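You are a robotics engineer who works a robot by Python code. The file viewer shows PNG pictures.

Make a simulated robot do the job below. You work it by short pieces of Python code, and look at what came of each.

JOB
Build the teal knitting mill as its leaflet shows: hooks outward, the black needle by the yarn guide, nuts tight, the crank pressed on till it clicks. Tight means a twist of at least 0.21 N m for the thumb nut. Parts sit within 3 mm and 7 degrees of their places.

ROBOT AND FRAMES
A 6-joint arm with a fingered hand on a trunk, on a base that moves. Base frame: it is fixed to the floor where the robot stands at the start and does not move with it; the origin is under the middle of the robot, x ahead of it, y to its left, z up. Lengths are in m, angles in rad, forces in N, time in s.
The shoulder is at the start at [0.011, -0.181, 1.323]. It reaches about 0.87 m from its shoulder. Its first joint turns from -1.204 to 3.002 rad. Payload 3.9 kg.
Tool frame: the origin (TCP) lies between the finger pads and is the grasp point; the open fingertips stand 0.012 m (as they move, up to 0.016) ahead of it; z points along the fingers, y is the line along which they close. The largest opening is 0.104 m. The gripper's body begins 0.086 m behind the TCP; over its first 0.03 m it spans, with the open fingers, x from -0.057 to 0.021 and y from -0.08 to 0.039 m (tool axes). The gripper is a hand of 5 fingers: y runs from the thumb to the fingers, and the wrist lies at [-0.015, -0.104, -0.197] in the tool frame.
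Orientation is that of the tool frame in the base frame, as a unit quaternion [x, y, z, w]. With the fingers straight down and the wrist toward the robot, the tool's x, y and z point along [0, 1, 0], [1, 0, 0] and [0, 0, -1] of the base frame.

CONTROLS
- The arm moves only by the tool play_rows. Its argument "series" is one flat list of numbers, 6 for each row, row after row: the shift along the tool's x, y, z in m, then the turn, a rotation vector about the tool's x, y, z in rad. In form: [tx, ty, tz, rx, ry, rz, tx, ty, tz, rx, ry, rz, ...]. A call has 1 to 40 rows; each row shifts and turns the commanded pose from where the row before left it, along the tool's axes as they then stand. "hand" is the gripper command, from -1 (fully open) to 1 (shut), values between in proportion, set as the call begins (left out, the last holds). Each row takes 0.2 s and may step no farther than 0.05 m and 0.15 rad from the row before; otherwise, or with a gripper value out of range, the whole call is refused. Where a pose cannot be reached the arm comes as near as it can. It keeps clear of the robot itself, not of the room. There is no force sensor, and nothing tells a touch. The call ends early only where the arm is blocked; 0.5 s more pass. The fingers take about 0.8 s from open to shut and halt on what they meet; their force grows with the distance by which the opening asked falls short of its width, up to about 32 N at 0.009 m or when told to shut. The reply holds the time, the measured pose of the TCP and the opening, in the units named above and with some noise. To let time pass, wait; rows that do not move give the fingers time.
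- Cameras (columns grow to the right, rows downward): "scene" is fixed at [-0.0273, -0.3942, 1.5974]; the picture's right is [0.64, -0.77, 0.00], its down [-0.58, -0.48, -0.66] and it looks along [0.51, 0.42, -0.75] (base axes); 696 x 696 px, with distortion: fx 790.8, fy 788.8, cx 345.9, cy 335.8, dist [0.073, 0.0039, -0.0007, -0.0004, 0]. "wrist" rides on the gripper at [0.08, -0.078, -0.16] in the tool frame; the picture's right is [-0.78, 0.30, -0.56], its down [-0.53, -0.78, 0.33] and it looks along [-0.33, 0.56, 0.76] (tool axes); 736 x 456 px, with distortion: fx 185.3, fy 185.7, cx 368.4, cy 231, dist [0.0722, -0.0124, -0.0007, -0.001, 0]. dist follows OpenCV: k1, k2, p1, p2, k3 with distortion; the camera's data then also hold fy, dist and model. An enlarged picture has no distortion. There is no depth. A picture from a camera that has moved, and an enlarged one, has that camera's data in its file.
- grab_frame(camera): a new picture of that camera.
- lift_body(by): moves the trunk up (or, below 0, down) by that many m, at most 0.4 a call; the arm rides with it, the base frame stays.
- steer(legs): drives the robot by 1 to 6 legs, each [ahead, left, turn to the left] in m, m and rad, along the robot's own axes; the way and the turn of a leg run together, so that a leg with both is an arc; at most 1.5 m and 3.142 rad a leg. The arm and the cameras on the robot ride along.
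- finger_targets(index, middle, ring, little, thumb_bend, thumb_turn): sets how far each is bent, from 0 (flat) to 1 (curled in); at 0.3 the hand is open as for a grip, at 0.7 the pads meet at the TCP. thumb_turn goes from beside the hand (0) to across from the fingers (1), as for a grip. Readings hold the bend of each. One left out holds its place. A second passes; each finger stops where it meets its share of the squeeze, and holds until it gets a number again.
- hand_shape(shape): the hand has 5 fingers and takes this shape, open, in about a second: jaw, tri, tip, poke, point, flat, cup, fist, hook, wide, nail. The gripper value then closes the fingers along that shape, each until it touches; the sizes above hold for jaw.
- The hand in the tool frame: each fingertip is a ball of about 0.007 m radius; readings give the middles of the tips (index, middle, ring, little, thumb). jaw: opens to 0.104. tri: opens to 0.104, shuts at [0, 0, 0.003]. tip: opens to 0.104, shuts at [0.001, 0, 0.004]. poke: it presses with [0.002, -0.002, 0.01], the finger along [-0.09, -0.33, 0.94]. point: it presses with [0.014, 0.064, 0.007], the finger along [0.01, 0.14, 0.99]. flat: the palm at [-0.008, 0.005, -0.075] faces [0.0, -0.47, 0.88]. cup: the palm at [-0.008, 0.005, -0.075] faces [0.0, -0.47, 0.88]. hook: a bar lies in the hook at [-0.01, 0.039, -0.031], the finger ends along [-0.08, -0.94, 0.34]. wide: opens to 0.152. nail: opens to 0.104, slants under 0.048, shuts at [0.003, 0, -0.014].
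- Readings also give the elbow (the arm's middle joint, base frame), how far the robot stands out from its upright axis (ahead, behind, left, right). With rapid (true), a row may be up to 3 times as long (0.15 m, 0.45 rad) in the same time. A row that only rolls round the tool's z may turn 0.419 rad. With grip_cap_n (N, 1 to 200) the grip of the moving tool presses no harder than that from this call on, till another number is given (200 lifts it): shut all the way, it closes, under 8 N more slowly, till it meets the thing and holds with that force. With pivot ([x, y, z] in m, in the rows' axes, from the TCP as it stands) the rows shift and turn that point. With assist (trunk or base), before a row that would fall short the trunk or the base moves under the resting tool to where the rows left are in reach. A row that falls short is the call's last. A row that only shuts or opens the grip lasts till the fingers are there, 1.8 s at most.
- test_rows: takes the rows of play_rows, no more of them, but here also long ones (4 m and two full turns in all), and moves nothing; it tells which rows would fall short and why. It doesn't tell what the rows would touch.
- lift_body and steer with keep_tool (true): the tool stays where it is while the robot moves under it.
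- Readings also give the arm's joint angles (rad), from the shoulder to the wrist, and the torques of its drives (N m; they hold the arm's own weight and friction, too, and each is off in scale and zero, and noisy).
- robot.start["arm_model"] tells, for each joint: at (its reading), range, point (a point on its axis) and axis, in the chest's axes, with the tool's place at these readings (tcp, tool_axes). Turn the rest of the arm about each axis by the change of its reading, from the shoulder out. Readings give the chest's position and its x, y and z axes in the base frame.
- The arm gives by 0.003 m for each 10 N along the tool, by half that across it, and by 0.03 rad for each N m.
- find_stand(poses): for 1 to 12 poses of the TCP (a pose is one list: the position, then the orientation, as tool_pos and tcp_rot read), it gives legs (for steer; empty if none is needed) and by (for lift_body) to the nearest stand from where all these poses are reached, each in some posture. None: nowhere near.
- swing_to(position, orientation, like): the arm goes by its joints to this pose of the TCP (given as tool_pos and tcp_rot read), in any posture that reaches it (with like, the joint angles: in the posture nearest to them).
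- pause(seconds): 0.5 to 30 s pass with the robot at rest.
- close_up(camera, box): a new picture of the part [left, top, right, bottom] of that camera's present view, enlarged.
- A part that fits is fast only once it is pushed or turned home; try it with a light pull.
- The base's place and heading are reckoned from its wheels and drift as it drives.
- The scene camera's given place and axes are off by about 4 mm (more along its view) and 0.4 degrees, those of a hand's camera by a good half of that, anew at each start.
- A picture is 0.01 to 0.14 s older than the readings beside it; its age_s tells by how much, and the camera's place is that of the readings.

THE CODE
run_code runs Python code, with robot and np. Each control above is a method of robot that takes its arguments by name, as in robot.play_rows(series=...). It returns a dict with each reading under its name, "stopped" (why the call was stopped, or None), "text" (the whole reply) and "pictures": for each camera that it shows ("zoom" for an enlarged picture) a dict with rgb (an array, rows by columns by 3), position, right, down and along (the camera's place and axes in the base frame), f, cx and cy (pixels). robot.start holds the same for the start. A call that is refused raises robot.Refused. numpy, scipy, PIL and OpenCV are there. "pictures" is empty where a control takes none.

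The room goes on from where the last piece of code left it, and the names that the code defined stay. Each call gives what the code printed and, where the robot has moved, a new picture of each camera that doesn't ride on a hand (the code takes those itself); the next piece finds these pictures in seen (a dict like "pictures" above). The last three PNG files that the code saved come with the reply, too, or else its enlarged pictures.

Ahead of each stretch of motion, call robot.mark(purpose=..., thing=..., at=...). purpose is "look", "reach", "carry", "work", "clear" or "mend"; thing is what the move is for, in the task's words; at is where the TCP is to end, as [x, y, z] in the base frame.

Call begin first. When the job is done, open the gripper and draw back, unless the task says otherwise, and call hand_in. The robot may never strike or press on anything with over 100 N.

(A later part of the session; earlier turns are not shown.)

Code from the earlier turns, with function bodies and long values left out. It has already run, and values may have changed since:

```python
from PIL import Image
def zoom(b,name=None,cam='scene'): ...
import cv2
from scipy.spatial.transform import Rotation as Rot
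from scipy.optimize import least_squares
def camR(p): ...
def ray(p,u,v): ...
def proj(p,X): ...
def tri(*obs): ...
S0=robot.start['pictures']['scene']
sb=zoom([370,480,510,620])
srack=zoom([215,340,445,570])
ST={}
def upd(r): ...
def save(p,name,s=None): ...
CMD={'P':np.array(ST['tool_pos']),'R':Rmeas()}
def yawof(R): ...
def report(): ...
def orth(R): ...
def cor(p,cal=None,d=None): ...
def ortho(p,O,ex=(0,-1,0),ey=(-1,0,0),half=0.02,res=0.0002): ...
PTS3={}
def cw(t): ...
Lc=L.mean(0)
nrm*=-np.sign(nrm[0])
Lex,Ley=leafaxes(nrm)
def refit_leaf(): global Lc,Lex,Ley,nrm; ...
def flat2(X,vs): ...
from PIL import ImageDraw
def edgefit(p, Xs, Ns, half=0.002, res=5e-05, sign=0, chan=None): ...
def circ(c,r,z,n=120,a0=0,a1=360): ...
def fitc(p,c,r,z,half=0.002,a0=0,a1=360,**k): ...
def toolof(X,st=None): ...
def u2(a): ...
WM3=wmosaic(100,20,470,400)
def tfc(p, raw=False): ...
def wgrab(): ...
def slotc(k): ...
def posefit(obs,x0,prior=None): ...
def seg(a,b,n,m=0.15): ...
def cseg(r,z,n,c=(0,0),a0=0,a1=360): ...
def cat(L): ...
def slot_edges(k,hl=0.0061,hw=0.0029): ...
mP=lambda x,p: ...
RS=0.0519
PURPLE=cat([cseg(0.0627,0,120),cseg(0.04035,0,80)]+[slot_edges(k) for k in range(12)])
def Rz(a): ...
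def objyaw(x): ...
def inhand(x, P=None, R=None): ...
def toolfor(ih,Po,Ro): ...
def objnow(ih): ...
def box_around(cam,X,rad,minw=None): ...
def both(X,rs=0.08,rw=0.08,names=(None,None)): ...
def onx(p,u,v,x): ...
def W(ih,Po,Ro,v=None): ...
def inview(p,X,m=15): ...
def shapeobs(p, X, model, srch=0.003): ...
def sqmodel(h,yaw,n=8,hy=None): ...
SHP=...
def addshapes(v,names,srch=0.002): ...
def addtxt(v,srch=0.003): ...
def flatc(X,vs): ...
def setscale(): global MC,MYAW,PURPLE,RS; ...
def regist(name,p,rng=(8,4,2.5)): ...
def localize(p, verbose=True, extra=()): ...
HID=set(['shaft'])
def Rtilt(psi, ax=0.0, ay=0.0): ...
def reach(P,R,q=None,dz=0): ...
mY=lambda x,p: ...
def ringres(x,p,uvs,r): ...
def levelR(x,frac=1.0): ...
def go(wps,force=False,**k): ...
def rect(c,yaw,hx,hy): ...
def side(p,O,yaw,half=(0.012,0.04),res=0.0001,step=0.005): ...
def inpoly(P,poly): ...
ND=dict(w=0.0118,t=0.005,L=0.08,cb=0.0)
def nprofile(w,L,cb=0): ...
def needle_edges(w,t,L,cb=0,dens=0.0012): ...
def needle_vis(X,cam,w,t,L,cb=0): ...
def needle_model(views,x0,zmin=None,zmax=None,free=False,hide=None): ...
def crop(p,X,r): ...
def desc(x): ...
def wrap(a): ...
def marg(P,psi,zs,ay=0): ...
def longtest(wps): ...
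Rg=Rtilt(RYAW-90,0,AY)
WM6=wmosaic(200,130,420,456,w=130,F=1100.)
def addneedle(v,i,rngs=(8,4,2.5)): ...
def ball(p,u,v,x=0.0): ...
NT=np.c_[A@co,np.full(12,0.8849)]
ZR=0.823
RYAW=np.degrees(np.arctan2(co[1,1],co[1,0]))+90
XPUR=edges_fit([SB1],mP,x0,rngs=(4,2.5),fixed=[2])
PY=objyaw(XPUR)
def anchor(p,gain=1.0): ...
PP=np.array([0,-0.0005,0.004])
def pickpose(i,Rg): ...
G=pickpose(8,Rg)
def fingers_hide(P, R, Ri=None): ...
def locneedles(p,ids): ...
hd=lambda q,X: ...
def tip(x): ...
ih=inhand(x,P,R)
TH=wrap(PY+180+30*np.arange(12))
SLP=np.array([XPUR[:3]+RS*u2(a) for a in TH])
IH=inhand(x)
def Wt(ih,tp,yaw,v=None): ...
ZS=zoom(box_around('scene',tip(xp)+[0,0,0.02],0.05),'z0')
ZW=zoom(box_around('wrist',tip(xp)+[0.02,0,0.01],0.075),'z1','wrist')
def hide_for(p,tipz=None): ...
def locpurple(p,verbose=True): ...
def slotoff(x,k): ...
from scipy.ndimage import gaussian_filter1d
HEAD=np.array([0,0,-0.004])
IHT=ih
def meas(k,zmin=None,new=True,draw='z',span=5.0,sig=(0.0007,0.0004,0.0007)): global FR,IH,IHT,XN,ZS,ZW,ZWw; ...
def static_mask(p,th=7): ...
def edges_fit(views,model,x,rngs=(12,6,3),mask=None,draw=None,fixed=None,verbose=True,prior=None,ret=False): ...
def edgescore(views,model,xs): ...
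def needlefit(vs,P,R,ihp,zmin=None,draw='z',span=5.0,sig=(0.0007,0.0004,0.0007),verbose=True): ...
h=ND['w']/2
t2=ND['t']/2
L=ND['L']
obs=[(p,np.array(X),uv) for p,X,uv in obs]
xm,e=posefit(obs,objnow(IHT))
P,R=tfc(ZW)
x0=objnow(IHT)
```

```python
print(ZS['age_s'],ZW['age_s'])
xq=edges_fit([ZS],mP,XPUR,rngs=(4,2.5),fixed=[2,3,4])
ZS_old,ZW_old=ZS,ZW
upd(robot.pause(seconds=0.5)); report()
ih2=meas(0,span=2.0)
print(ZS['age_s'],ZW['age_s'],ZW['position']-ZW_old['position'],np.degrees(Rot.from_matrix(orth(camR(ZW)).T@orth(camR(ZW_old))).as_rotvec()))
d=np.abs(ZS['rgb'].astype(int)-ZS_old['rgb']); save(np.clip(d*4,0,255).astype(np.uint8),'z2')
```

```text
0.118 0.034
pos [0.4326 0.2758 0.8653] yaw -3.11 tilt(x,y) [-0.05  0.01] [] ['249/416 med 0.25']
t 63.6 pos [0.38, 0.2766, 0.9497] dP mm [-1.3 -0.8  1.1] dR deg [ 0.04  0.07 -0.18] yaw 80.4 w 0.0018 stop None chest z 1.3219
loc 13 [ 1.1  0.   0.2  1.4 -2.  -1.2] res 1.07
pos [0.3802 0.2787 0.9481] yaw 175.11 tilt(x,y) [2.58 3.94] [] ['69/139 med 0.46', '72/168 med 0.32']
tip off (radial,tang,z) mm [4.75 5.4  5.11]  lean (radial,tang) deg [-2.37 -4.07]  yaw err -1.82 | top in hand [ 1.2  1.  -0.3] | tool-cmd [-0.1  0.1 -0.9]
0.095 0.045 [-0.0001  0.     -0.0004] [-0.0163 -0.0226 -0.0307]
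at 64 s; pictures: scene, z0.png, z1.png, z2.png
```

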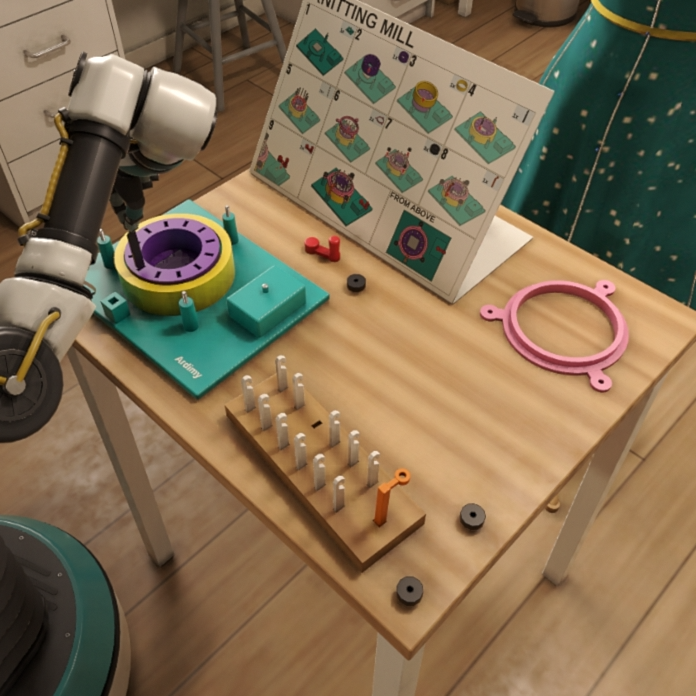

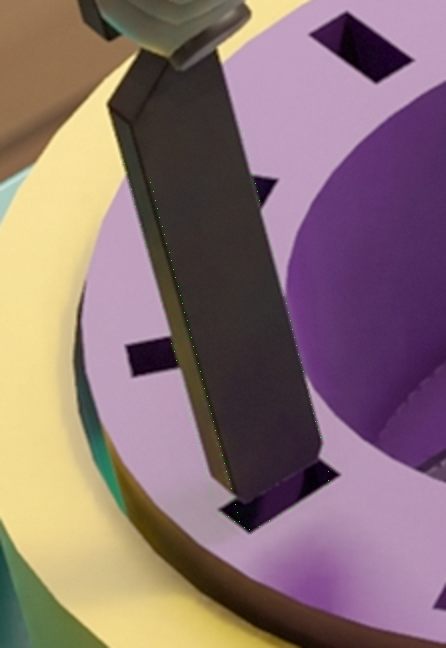

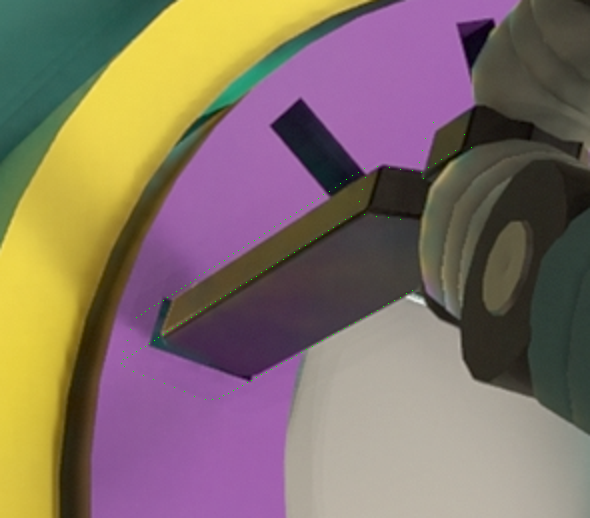

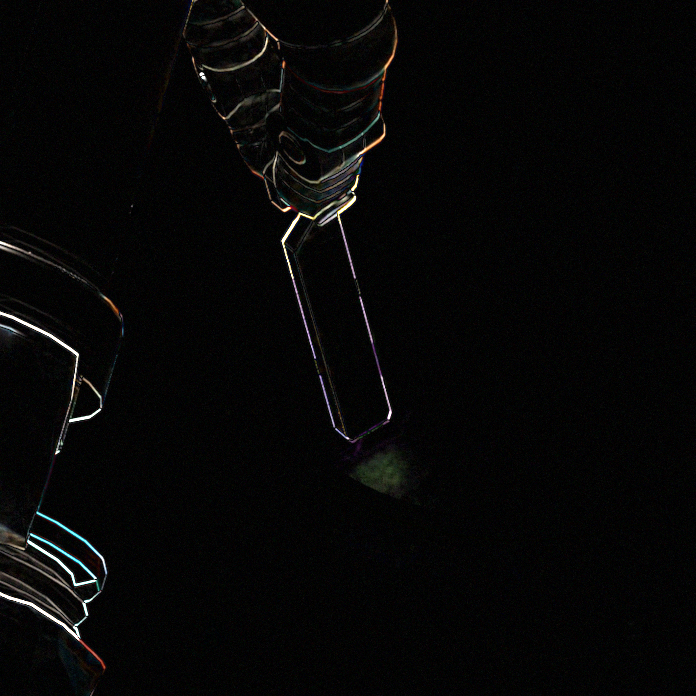

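```python
def updpurple(p,verbose=True):
    global XPUR,PY,TH,SLP
    XPUR=edges_fit([p],mP,XPUR,rngs=(5,2.5,2),fixed=[2,3,4],verbose=verbose); PY=objyaw(XPUR)
    TH=wrap(PY+180+30*np.arange(12)); SLP=np.array([XPUR[:3]+RS*u2(a) for a in TH])
Zb=zoom([95,200,245,350])
for n in ('stud2','stud3','sock'): print(n,(shapeobs(Zb,PTS3[n],SHP[n],0.002)[1]*1e3).round(2))
updpurple(Zb); updpurple(ZS)
locpurple(ZWw); ZW['d']=ZWw['d']
ih2=meas(0,new=False,span=3.0)
```

```text
stud2 [-0.04 -0.07  0.  ]
stud3 [-0.07  0.07  0.  ]
sock [-0.08  0.11  0.  ]
pos [0.4327 0.2758 0.8653] yaw -3.13 tilt(x,y) [-0.05  0.01] [] ['377/416 med 0.26']
pos [0.4326 0.2759 0.8653] yaw -3.13 tilt(x,y) [-0.05  0.01] [] ['253/416 med 0.26']
loc 13 [ 0.3  0.2  0.3  1.7 -0.9 -1.4] res 0.51
pos [0.3794 0.278  0.9484] yaw 175.51 tilt(x,y) [0.14 0.66] [] ['76/140 med 0.40', '103/159 med 0.40']
tip off (radial,tang,z) mm [1.31 1.65 5.06]  lean (radial,tang) deg [-0.1  -0.67]  yaw err -1.36 | top in hand [ 0.9  0.2 -0.5] | tool-cmd [-1.1  0.3 -0.8]
at 64 s; pictures: z0.png, z1.png
```

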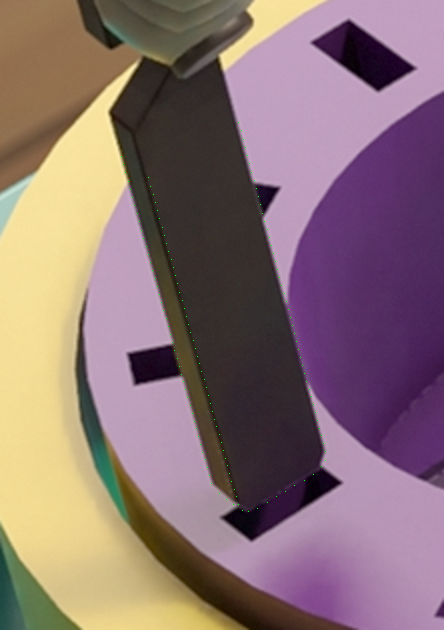

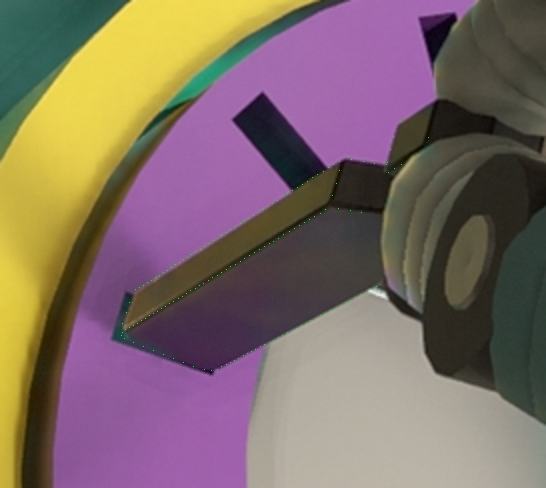

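```python
def hide_for(p):
    _h=fingers_hide(*tfc(p))
    return lambda q,X: _h(q,X) if q['position'][2]<1.4 else (X[:,2]>X[:,2].min()+0.05)&(_h(q,X)|(X[:,2]>X[:,2].min()+0.06))
def meas(k,zmin=None,new=True,draw='z',span=3.0,sig=(0.0007,0.0004,0.0007)):
    global ZS,ZW,ZWw,IHT,IH,XN,FR
    if new:
        tp=tip(objnow(IHT)); c=np.r_[tp[:2],max(tp[2],SLP[k][2])]
        ZS=zoom(box_around('scene',0.6*c+0.4*XPUR[:3]+[0,0,0.012],0.05)); old=XPUR.copy(); updpurple(ZS,False)
        if np.abs(XPUR-old)[:2].max()>0.0002: print('cylinder moved',((XPUR-old)*1e3).round(2))
        ZWw=zoom(box_around('wrist',XPUR[:3],0.095),None,'wrist'); locpurple(ZWw)
        ZW=zoom(box_around('wrist',c+[0,0,0.015],0.03),None,'wrist'); ZW['d']=ZWw['d']; ZW['st']=dict(ST)
    P,R=tfc(ZW); x,FR=needlefit([ZS,ZW],P,R,IHT,zmin,draw,span,sig); XN=x
    ih=inhand(x,P,R); print(slotoff(x,k),'| top in hand',(ih[0]*1e3).round(1),'| tool-cmd',((P-CMD['P'])*1e3).round(1))
    IH=inhand(x); return ih
IHT=meas(0,new=False)
go([Wt(IH,SLP[0]+[0,0,0.0018],TH[0],0.003)],tail=1)
IHT=meas(0)
```

```text
pos [0.3793 0.2785 0.9485] yaw 172.80 tilt(x,y) [0.03 1.05] [] ['124/167 med 0.48', '83/163 med 0.43']
tip off (radial,tang,z) mm [1.28 1.71 5.2 ]  lean (radial,tang) deg [ 0.03 -1.05]  yaw err -4.07 | top in hand [ 1.1  0.6 -0.5] | tool-cmd [-1.1  0.3 -0.8]
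t 64.7 pos [0.3812, 0.2776, 0.9457] dP mm [-1.5 -0.2  0.5] dR deg [ 0.29 -0.02 -0.16] yaw 84.4 w 0.0018 stop None chest z 1.3219
loc 12 [-0.5 -0.6 -1.4 -1.2  2.3 -0.3] res 0.45
pos [0.3806 0.2796 0.9447] yaw 176.11 tilt(x,y) [-0.51 -0.51] [] ['115/168 med 0.36', '96/162 med 0.68']
tip off (radial,tang,z) mm [-0.53 -1.61  1.36]  lean (radial,tang) deg [0.48 0.54]  yaw err -0.80 | top in hand [1.1 0.3 0.3] | tool-cmd [-1.   1.3 -0.3]
at 65 s; pictures: scene, z0.png, z1.png
```

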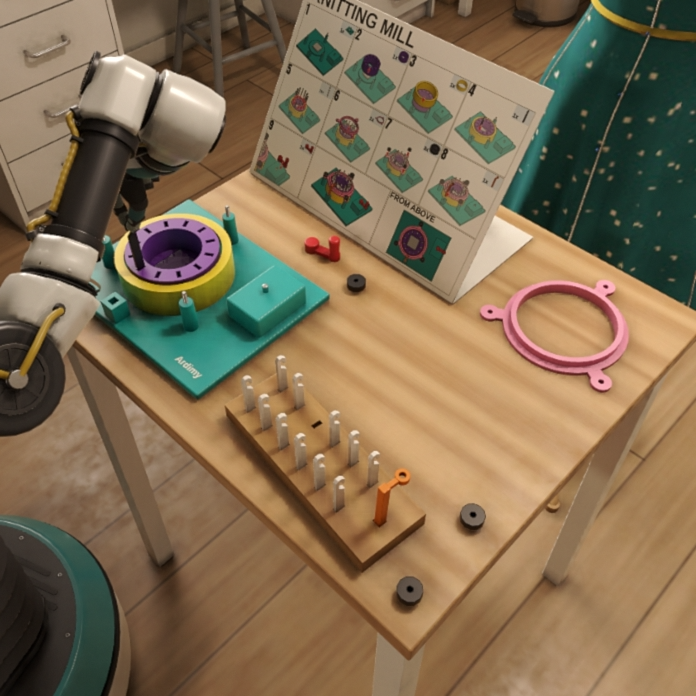

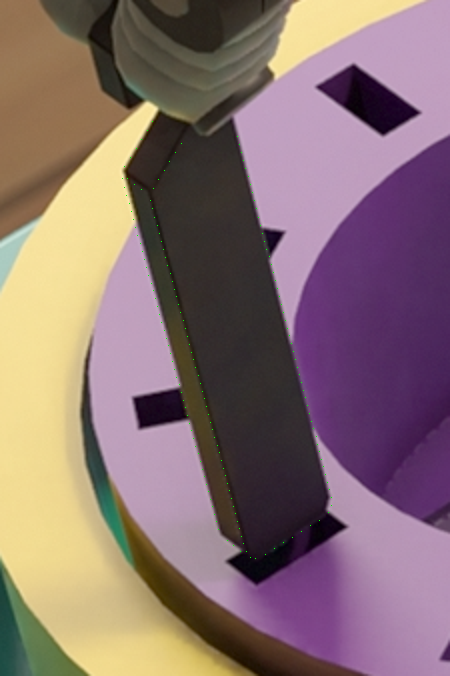

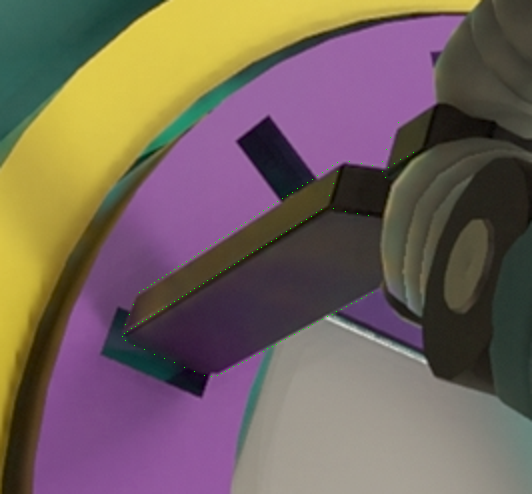

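```python
def locpurple(p,verbose=True,extra_views=()):
    # wrist-camera correction straight from the cylinder's edges plus the base's landmarks
    p.pop('d',None); h=fingers_hide(*tfc(p)); R0=Rot.from_rotvec(XPUR[3:6]).as_matrix()
    X,T=PURPLE; X=XPUR[:3]+X@R0.T; T=T@R0.T
    Ls=[(X,T)]+[(PTS3[n]+SHP[n][0],SHP[n][1]) for n in ('stud1','stud2','stud3','sock') if n not in HID]
    X,T=cat(Ls); v=~h(cor(p),X); X,T=X[v],T[v]; C=cor(p)['position']; M=(X-C,T)
    # moving the world about the camera centre is the inverse of moving the camera
    pr=lambda x:np.r_[(x[:3]-C)/0.0006,x[3:6]/0.002]
    x,fr=edges_fit([p],lambda x,q:M,np.r_[C,0,0,0],rngs=(7,4,2.5,2),prior=pr,verbose=False,ret=True)
    Rw=Rot.from_rotvec(x[3:6]); p['d']=np.r_[Rw.inv().apply(C-x[:3]),-x[3:6]]
    if verbose: print('loc',(p['d']*1e3).round(1),'inliers %.2f'%fr[0])
    return p
locpurple(ZWw); ZW['d']=ZWw['d']
edges_fit([ZW],mP,XPUR,rngs=(3,2),fixed=[2,3,4])
ih2=meas(0,new=False)
ih2=meas(0,new=False,sig=(0.002,0.002,0.002))
```

```text
loc [-0.3 -0.6 -1.5 -1.1  2.6 -0.4] inliers 0.69
pos [0.4327 0.2759 0.8653] yaw -3.13 tilt(x,y) [-0.05  0.01] [] ['148/416 med 0.28']
pos [0.3807 0.2796 0.9446] yaw 176.65 tilt(x,y) [-0.42 -0.52] [] ['105/168 med 0.48', '85/163 med 0.46']
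tip off (radial,tang,z) mm [-0.48 -1.65  1.3 ]  lean (radial,tang) deg [0.4  0.54]  yaw err -0.26 | top in hand [1.2 0.3 0.2] | tool-cmd [-0.9  1.4 -0.5]
pos [0.3806 0.2796 0.9446] yaw 176.62 tilt(x,y) [-0.48 -0.57] [] ['107/168 med 0.42', '84/162 med 0.45']
tip off (radial,tang,z) mm [-0.5  -1.66  1.31]  lean (radial,tang) deg [0.45 0.59]  yaw err -0.29 | top in hand [1.2 0.3 0.2] | tool-cmd [-0.9  1.4 -0.5]
at 65 s; pictures: z0.png, z1.png
```

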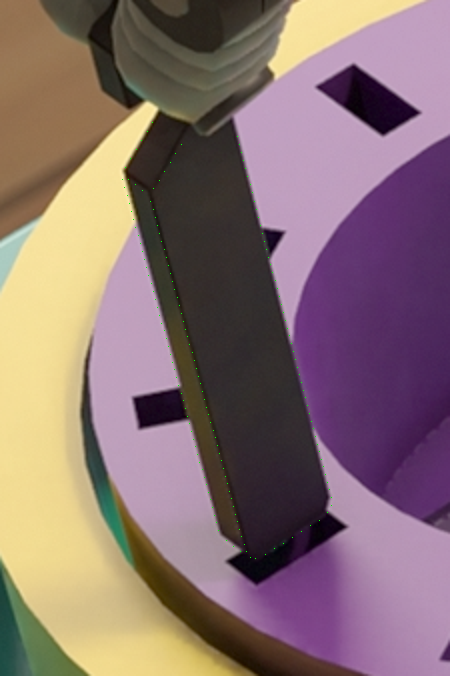

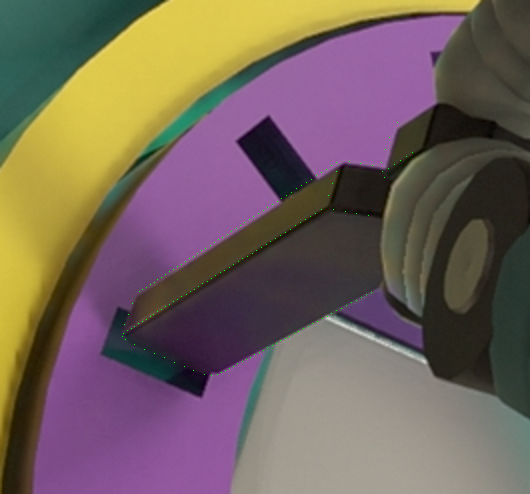

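```python
IHT=ih2
def nudge(k,ztarget,gain=1.0,tail=1):
    d=SLP[k]+[0,0,ztarget]-tip(XN); d[:2]*=gain; t0=tip(XN).copy(); print('command',(Rz(TH[k]).T@d*1e3).round(2))
    go([(CMD['P']+d,None,0.003)],tail=tail); return t0
t0=nudge(0,0.001)
IHT=meas(0); print('moved',(Rz(TH[0]).T@(tip(XN)-t0)*1e3).round(2),ST['joint angles'])
```

```text
command [ 0.5   1.66 -0.31]
t 65.2 pos [0.3808, 0.2741, 0.9462] dP mm [-1.3 -2.1  1.3] dR deg [ 0.18  0.11 -0.27] yaw 84.3 w 0.0018 stop None chest z 1.3219
loc [ 0.1  0.4 -0.7  1.5  0.9  0.8] inliers 0.68
pos [0.3797 0.2766 0.9444] yaw 176.86 tilt(x,y) [-0.56 -0.77] [] ['97/168 med 0.48', '78/163 med 0.47']
tip off (radial,tang,z) mm [0.16 1.11 1.09]  lean (radial,tang) deg [0.52 0.8 ]  yaw err -0.05 | top in hand [ 1.4  0.1 -0.2] | tool-cmd [-1.   0.2 -0.8]
moved [ 0.66  2.77 -0.22] [0.208, 0.595, 0.0, 1.866, 1.288, -1.644, -0.838]
at 65 s; pictures: scene, z0.png, z1.png
```

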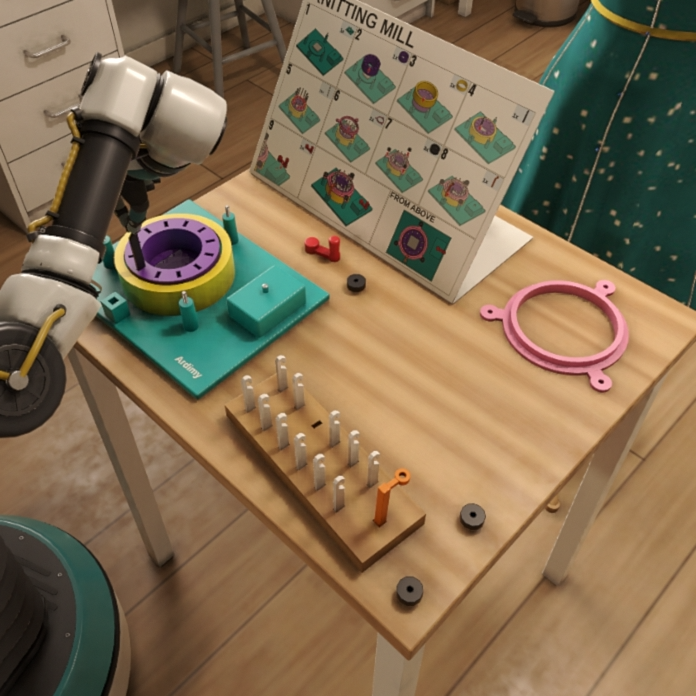

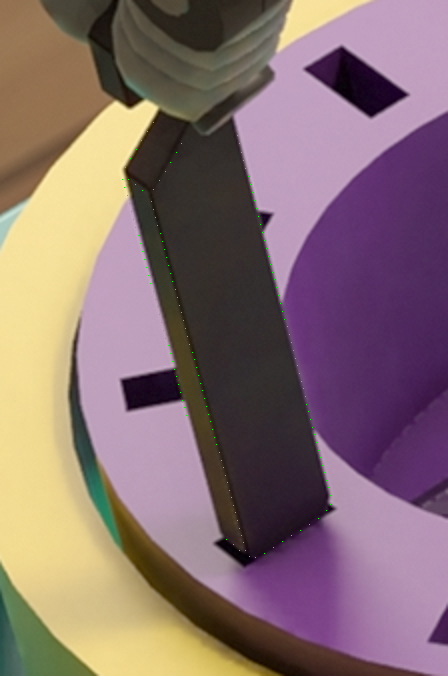

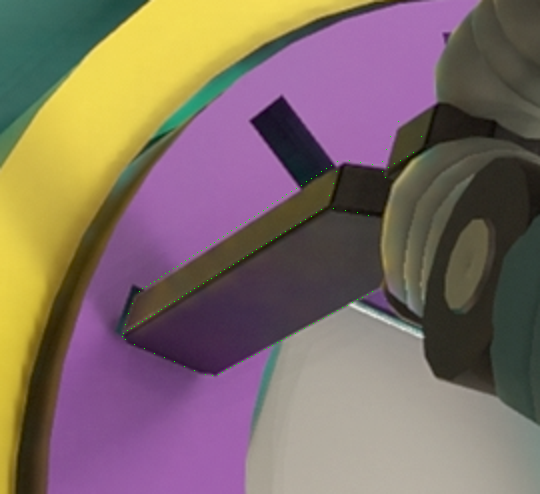

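```python
t0=tip(XN).copy(); c0=ZW['position'].copy()
upd(robot.pause(seconds=0.5)); report()
IHT=meas(0,draw=None); print('moved',(Rz(TH[0]).T@(tip(XN)-t0)*1e3).round(2),ST['joint angles'],(ZW['position']-c0)*1e3)
save(ZS,'z0')
```

```text
t 65.7 pos [0.3807, 0.2745, 0.9462] dP mm [-1.4 -1.7  1.3] dR deg [ 0.18  0.11 -0.27] yaw 84.3 w 0.0018 stop None chest z 1.3219
loc [-0.   0.4 -0.7  1.7  0.8  0.8] inliers 0.68
pos [0.3794 0.2767 0.9444] yaw 176.96 tilt(x,y) [-0.65 -0.83] [] ['102/168 med 0.50', '75/164 med 0.45']
tip off (radial,tang,z) mm [0.31 0.9  1.16]  lean (radial,tang) deg [0.61 0.86]  yaw err 0.07 | top in hand [ 1.6 -0.1 -0.2] | tool-cmd [-1.1  0.5 -0.7]
moved [ 0.15 -0.22  0.07] [0.208, 0.595, 0.0, 1.866, 1.288, -1.642, -0.838] [0.  0.2 0. ]
at 66 s; pictures: scene, z0.png
```

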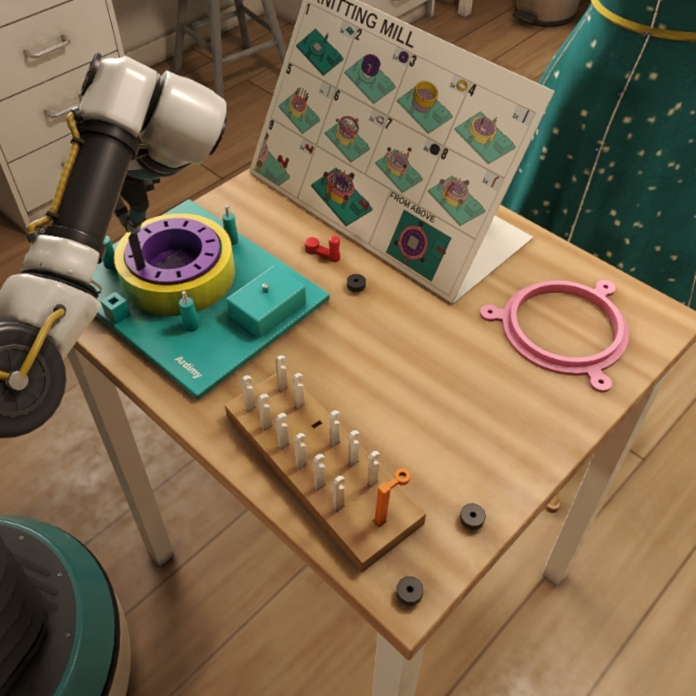

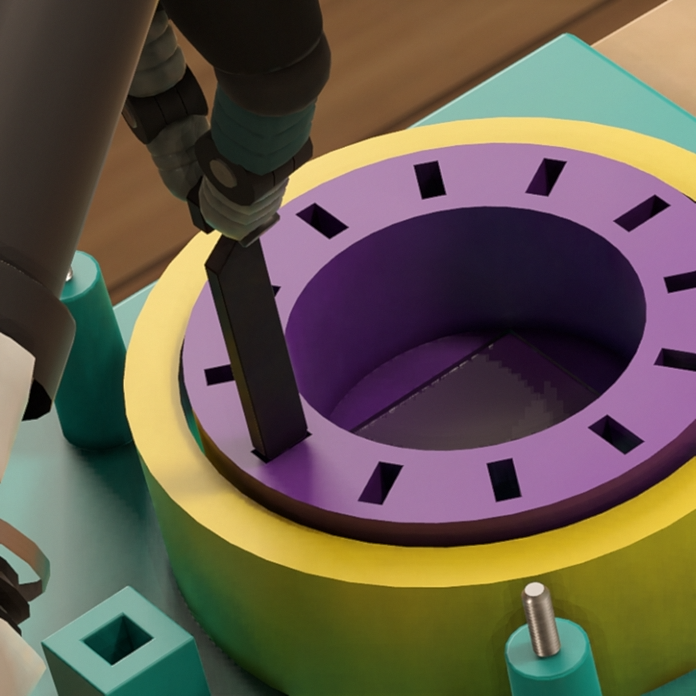

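```python
t0=tip(XN).copy(); d=SLP[0]-t0; d[:2]*=0.5
P=CMD['P']
go([(P+[d[0],d[1],-0.0002],None),(P+[d[0],d[1],-0.0007],None),(P+[d[0],d[1],d[2]-0.0015],None,0.0011)],tail=1)
ih2=meas(0); print('moved',(Rz(TH[0]).T@(tip(XN)-t0)*1e3).round(2),ST['joint angles'],ST['fingertips'][0],ST['fingertips'][4])
```

```text
t 66.8 pos [0.3802, 0.2754, 0.9433] dP mm [-2.1 -1.2  1.1] dR deg [ 0.29 -0.01 -0.28] yaw 84.3 w 0.0018 stop None chest z 1.3219
loc [-0.9 -0.2  0.3  1.5  0.6  0.9] inliers 0.68
pos [0.3797 0.2764 0.9428] yaw 177.14 tilt(x,y) [-0.33 -1.19] [] ['103/166 med 0.31', '72/166 med 0.44']
tip off (radial,tang,z) mm [ 0.44  0.76 -0.53]  lean (radial,tang) deg [0.26 1.21]  yaw err 0.24 | top in hand [ 1.7 -0.1 -1. ] | tool-cmd [-1.  -0.2 -0.6]
moved [ 0.16 -0.12 -1.69] [0.206, 0.592, 0.0, 1.861, 1.286, -1.641, -0.843] [0.0013, 0.0059, 0.0045] [0.0003, -0.0082, 0.0015]
at 67 s; pictures: scene, z0.png, z1.png
```

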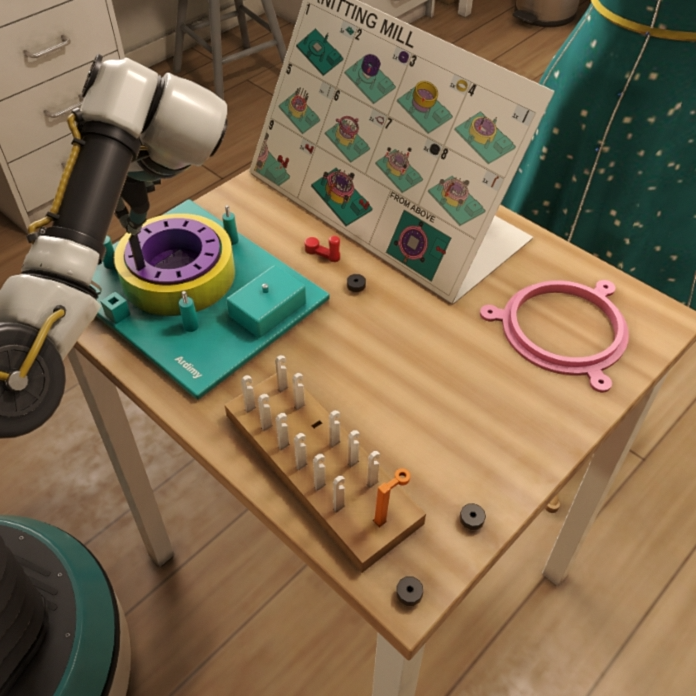

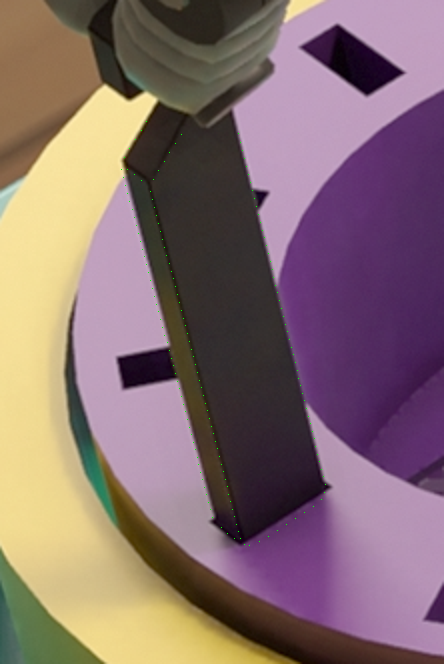

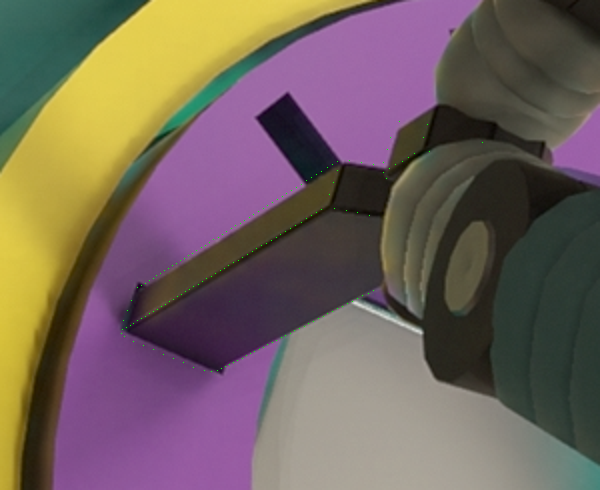

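```python
def camview(p,c,half=0.11,n=700):
    # picture in the camera's own normalised coordinates round c
    g=np.linspace(-half,half,n); U,V=np.meshgrid(c[0]+g,c[1]+g)
    return cv2.remap(p['rgb'],(U*p['f']+p['cx']).astype(np.float32),(V*p['f']+p['cy']).astype(np.float32),cv2.INTER_CUBIC)
uv=proj(cor(ZW),XN[:3]-[0,0,0.035]); c=((uv[0]-ZW['cx'])/ZW['f'],(uv[1]-ZW['cy'])/ZW['f'])
a=camview(ZW_old,c); b=camview(ZW,c)
g=lambda im:(255*(im.mean(2)/255)**0.6).astype(np.uint8)
save(np.hstack([np.dstack([g(a),g(b),g(b)]),(255*(b/255.)**0.7).astype(np.uint8)]),'z0')
save((255*(ortho(ZS,SLP[0],half=0.012,res=0.00004)/255.)**0.6).astype(np.uint8),'z1')
```

```text
at 67 s; pictures: z0.png, z1.png
```

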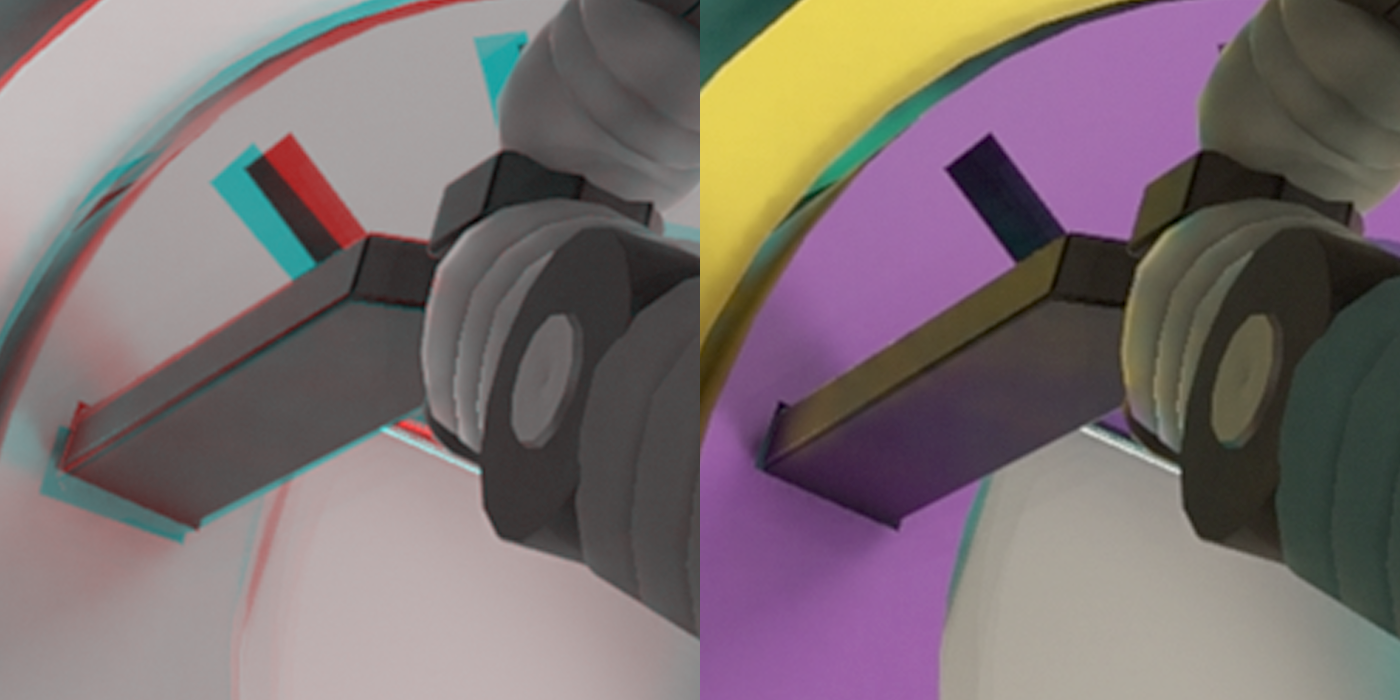

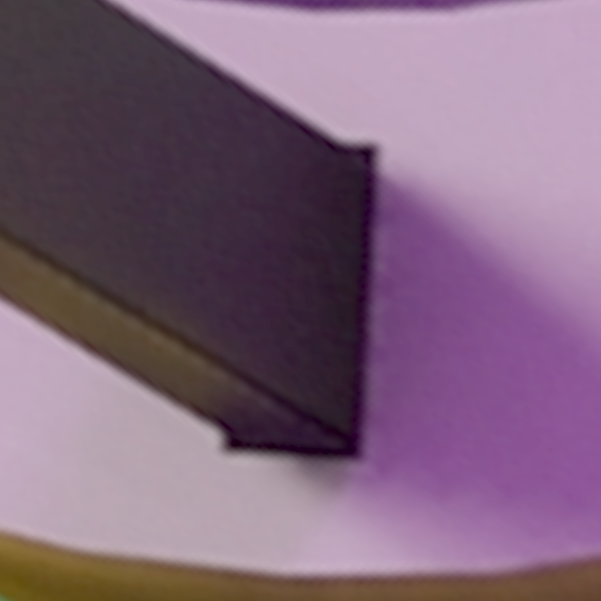

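```python
d=(SLP[0]-XN[:3])*0.8; d[2]=0; print(d)
P=CMD['P']
go([(P+d*0.5+[0,0,-0.006],None,0.003),(P+d+[0,0,-0.016],None,0.005),(P+d+[0,0,-0.040],None,0.008)],tail=1)
ih2=meas(0,zmin=XPUR[2]+0.002); print(ST['fingertips'][0],ST['fingertips'][4])
```

```text
[0.0007 0.0019 0.    ]
t 69.0 pos [0.3819, 0.2774, 0.9064] dP mm [-1.1 -1.1  4.2] dR deg [ 0.29 -0.03 -0.04] yaw 84.6 w 0.0022 stop None chest z 1.3223
loc [ 1.1 -0.  -1.4  0.3  0.5  0.1] inliers 0.72
pos [0.3814 0.2789 0.9059] yaw 173.72 tilt(x,y) [1.02 1.14] [] ['31/52 med 0.25', '39/50 med 0.20']
tip off (radial,tang,z) mm [  0.54   1.47 -37.38]  lean (radial,tang) deg [-0.96 -1.19]  yaw err -3.18 | top in hand [ 0.8  0.2 -1.4] | tool-cmd [-0.9  0.3  2.2]
[0.0005, 0.0071, 0.0044] [0.0003, -0.0082, 0.0015]
at 69 s; pictures: scene, z0.png, z1.png
```

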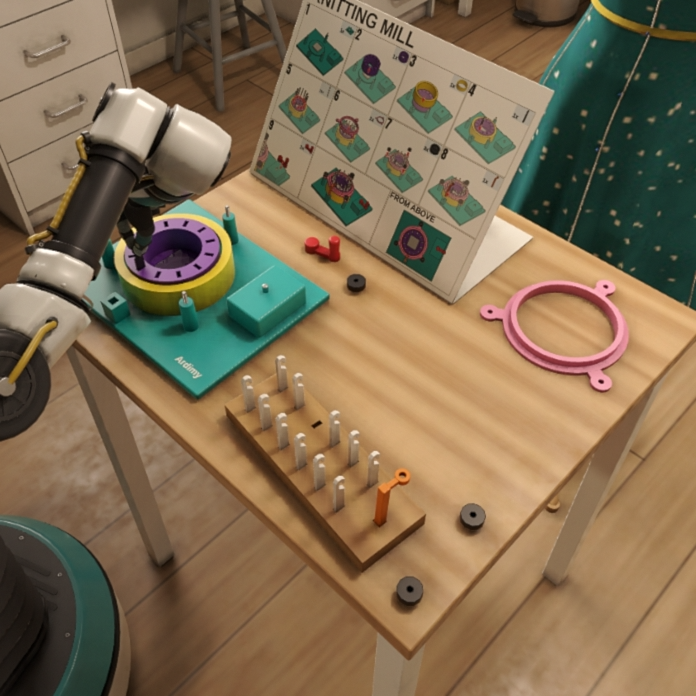

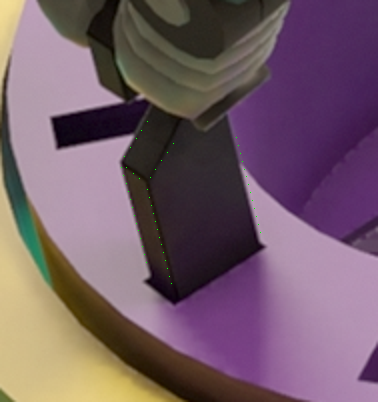

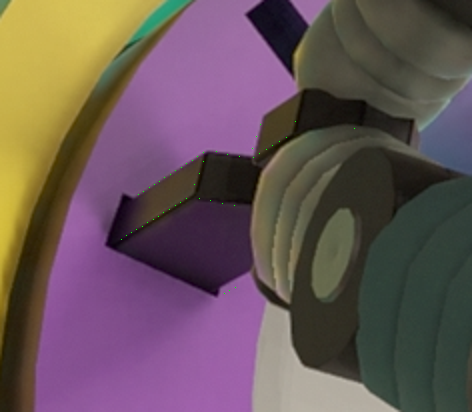

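```python
print(ST['joint torques'])
robot.mark(purpose='clear',thing='black needle',at=[0.382,0.278,0.93])
P=CMD['P']
go([(P+[0,0,0.0025],None),(P+[0,0,0.003],None),(P+[0,0,0.003],None)],hand=0.72,tail=1)
print(ST['joint torques'])
ih2=meas(0,zmin=XPUR[2]+0.002,sig=(0.003,0.003,0.003)); print(ST['fingertips'][0],ST['fingertips'][4])
```

```text
[8.82, 7.57, 0.18, 4.18, -0.28, 0.37, -0.17]
t 70.2 pos [0.3804, 0.2774, 0.907] dP mm [-2.6 -1.1  1.8] dR deg [ 0.4  -0.02 -0.28] yaw 84.3 w 0.0171 stop None chest z 1.3228
[10.43, 7.77, 0.1, 5.59, 0.06, 0.41, -0.05]
loc [ 1.1 -0.  -1.6 -0.4  0.3  0.7] inliers 0.67
pos [0.3806 0.2784 0.9062] yaw 172.73 tilt(x,y) [0.03 0.27] [] ['32/53 med 0.18', '39/52 med 0.29']
tip off (radial,tang,z) mm [  0.06   0.71 -37.15]  lean (radial,tang) deg [-0.01 -0.27]  yaw err -4.19 | top in hand [ 1.   0.4 -1.7] | tool-cmd [-1.6 -0.4 -0.8]
[0.0006, 0.0152, 0.0035] [0.0003, -0.0159, 0.0026]
at 70 s; pictures: scene, z0.png, z1.png
```

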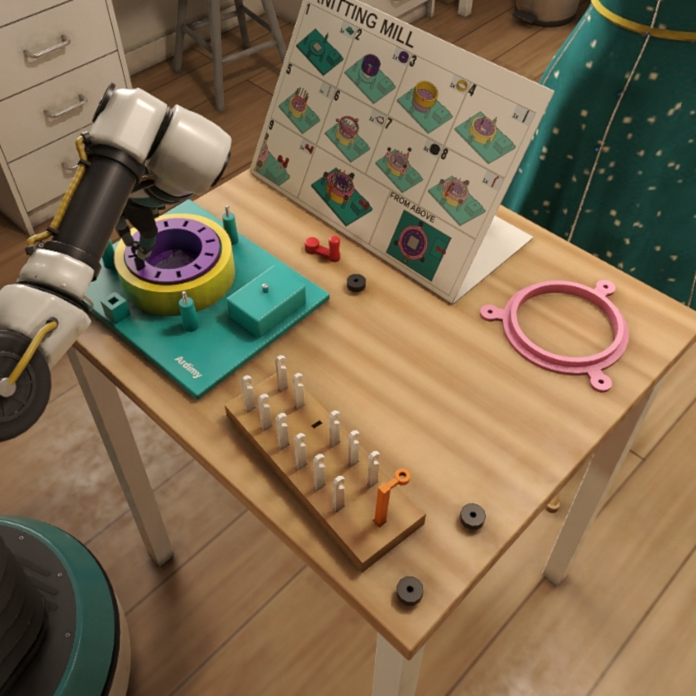

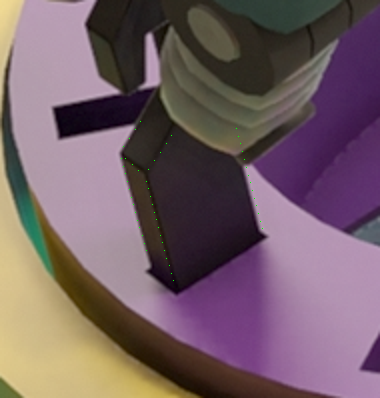

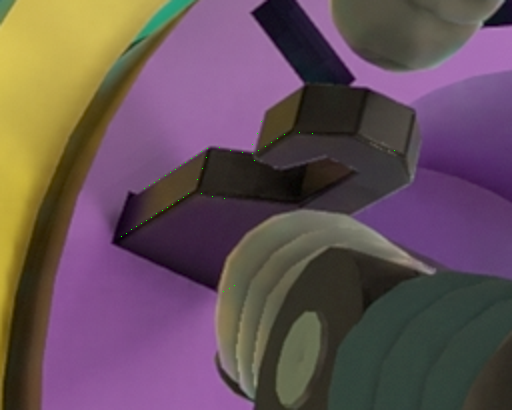

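```python
refit_leaf()
def onleaf(p,u,v):
    o,d=ray(cor(p),u,v); return o+d*((Lc-o)@nrm)/(d@nrm)
O=onleaf(S0,341,190)
zl=zoom([310,160,375,225])
save(ortho(zl,O,Lex,Ley,half=(0.05,0.045),res=0.00008),'z0')
O=onleaf(S0,413,243); save(ortho(WM3,O+0.01*Lex,Lex,Ley,half=(0.055,0.045),res=0.0001),'z1')
```

```text
plane [-0.863   0.066   0.5008] 4.954151561380424e-05 63 63
at 70 s; pictures: z0.png, z1.png
```

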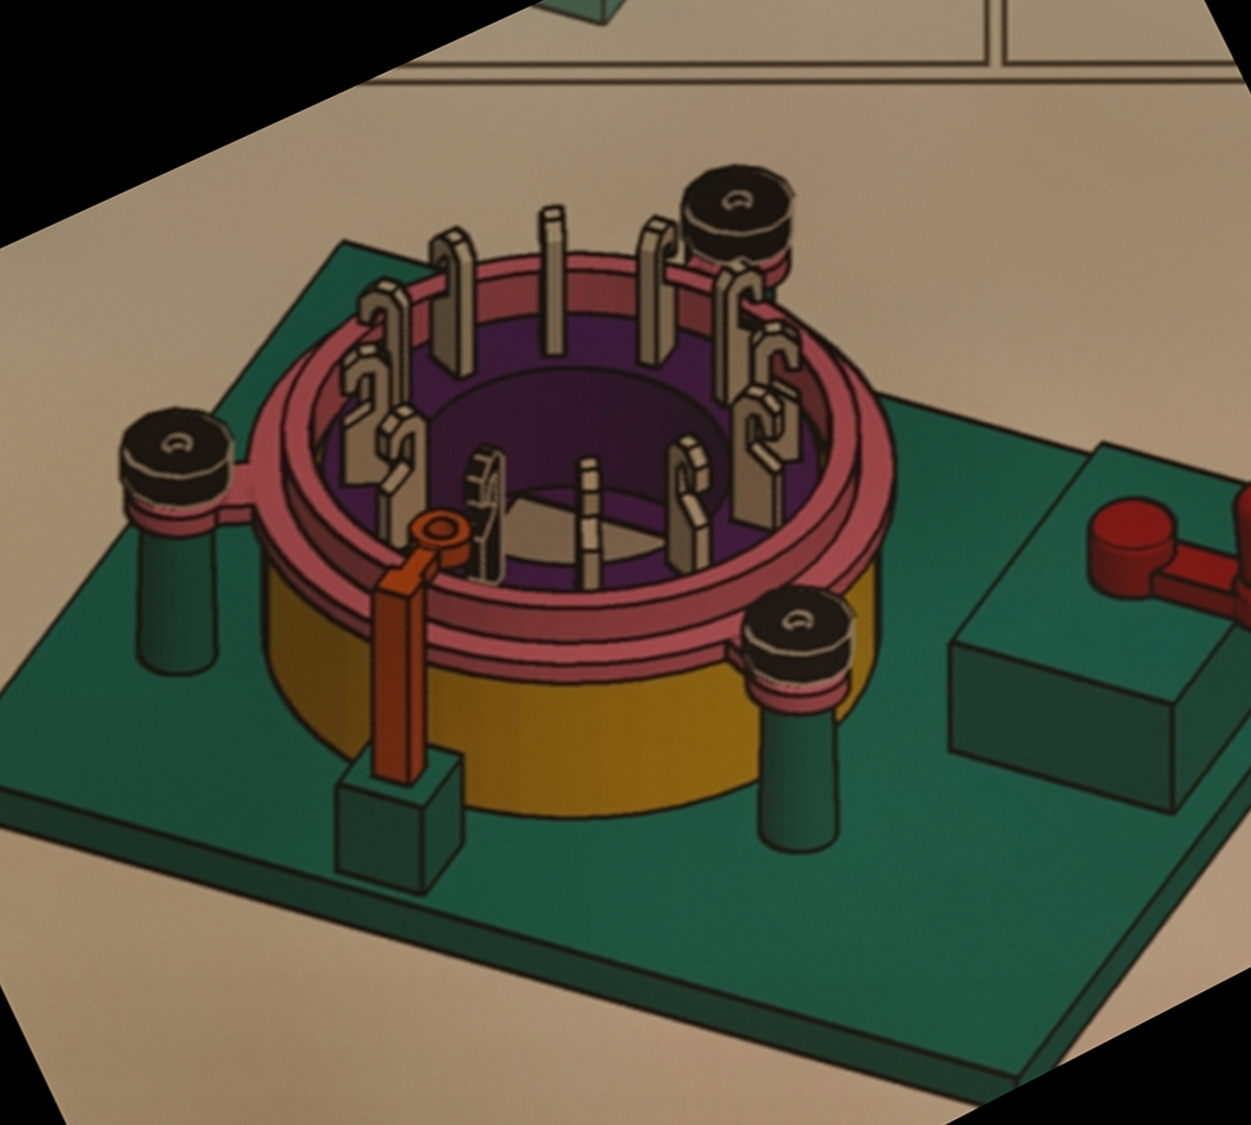

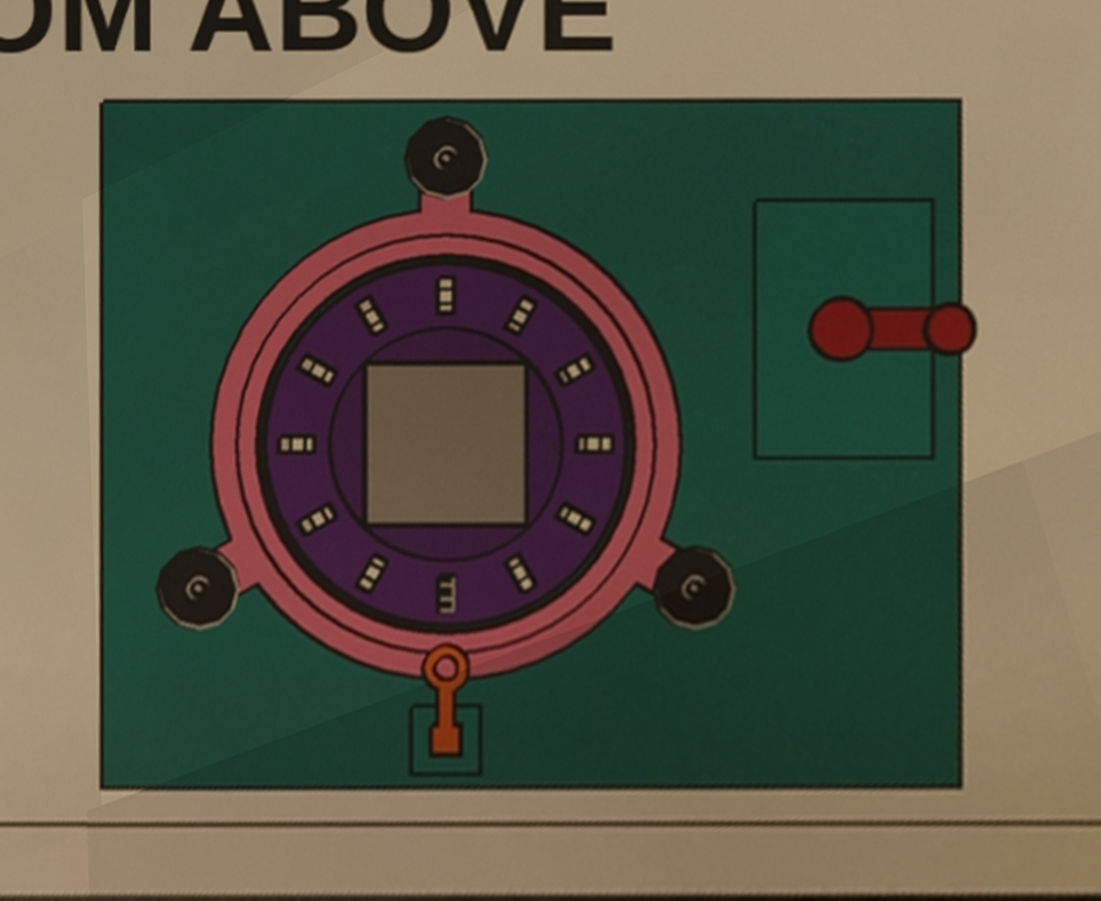

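```python
s6=min(1,1400/max(WM6['rgb'].shape[:2]))
w6=lambda u,v:(cor(WM6),(u+.5)/s6-.5,(v+.5)/s6-.5)
print('eye',tri((cor(srack),566,411),w6(829,227)),'post top',tri((cor(srack),512,448),w6(890,263)))
print('nutA',tri((cor(sb),512,174),w6(645,166)))
PLACED={0:8}; LEFT=set(range(12))-{8}
def hook2psi(ty): return -90 if ty=='A' else 90
def gopick(i,ty,ay,ax=0,yoff=0,hand=0.74,via=None):
    global Rg,G,IHT
    Rg=Rtilt(RYAW+hook2psi(ty),ax,ay); G=pickpose(i,Rg)+Rg[:,1]*yoff
    P=CMD['P']; R=CMD['R']; y0=yawof(R); y1=RYAW+hook2psi(ty); up=np.r_[P[:2],max(P[2]+0.012,0.934)]
    mid=np.array([0.41,0.11,0.945]) if via is None else np.array(via)
    f=0.5; wps=[(up,None,0.02),(mid,Rtilt(y0+(y1-y0)*f,ax*f,ay*f),0.045),(G+[0.004,0.008,0.032],Rtilt(y1+(y0-y1)*0.03,ax,ay),0.045),(G+[0,0,0.016],Rg,0.016),(G,Rg,0.008)]
    robot.mark(purpose='reach',thing='white needle',at=G.tolist())
    go(wps,w=0.14,hand=hand,cap=10,tail=1)
    return checkpick(i)
def checkpick(i):
    global ZW,IHT
    ZW=zoom(box_around('wrist',NT[i]-[0,0,0.02],0.04),None,'wrist'); ZW['st']=dict(ST); P,R=tfc(ZW)
    x0=np.r_[NT[i],0,0,np.radians(RYAW)]; m=needle_model([ZW],x0,zmin=ZR+0.003,hide=fingers_hide(P+R@[0,0,0],R))
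    g=np.arange(-0.003,0.00301,0.00025); xs=np.array([x0+[a,b,0,0,0,0] for a in g for b in g]); x1=xs[edgescore([ZW],m,xs).argmax()]
    x=edges_fit([ZW],m,x1,rngs=(3,2),fixed=[2,3,4,5],draw='z',verbose=False)
    e=R.T@(x[:3]+[0,0,-0.0043]-0.001*u2(RYAW)-P)-PP
    print('needle vs map',((x[:2]-NT[i,:2])*1e3).round(1),'pinch error in tool (mm)',(e*1e3).round(1),'tool-cmd',((P-CMD['P'])*1e3).round(1),ST['fingertips'][0],ST['fingertips'][4])
    IHT=inhand(x,P,R); return e,R
e,R=gopick(9,'B',5)
```

```text
eye (array([ 0.3367, -0.1843,  0.8876]), [9.21100883130584e-05, 9.211008831313697e-05]) post top (array([ 0.3127, -0.1798,  0.8899]), [0.00035627973715682656, 0.00035627973715685843])
nutA (array([ 0.385 , -0.2502,  0.8139]), [6.409372065676321e-05, 6.409372065680911e-05])
t 74.4 pos [0.3509, -0.079, 0.8848] dP mm [-1.6 -1.9  0.2] dR deg [ 0.13 -0.2   0.06] yaw 78.6 w 0.0112 stop None chest z 1.3232
needle vs map [-1.3 -0.4] pinch error in tool (mm) [-1.1  0.6 -1.5] tool-cmd [-2.4 -0.8 -1.6] [0.0008, 0.0139, 0.0048] [0.0004, -0.0136, 0.0034]
at 74 s; pictures: scene, z0.png
```

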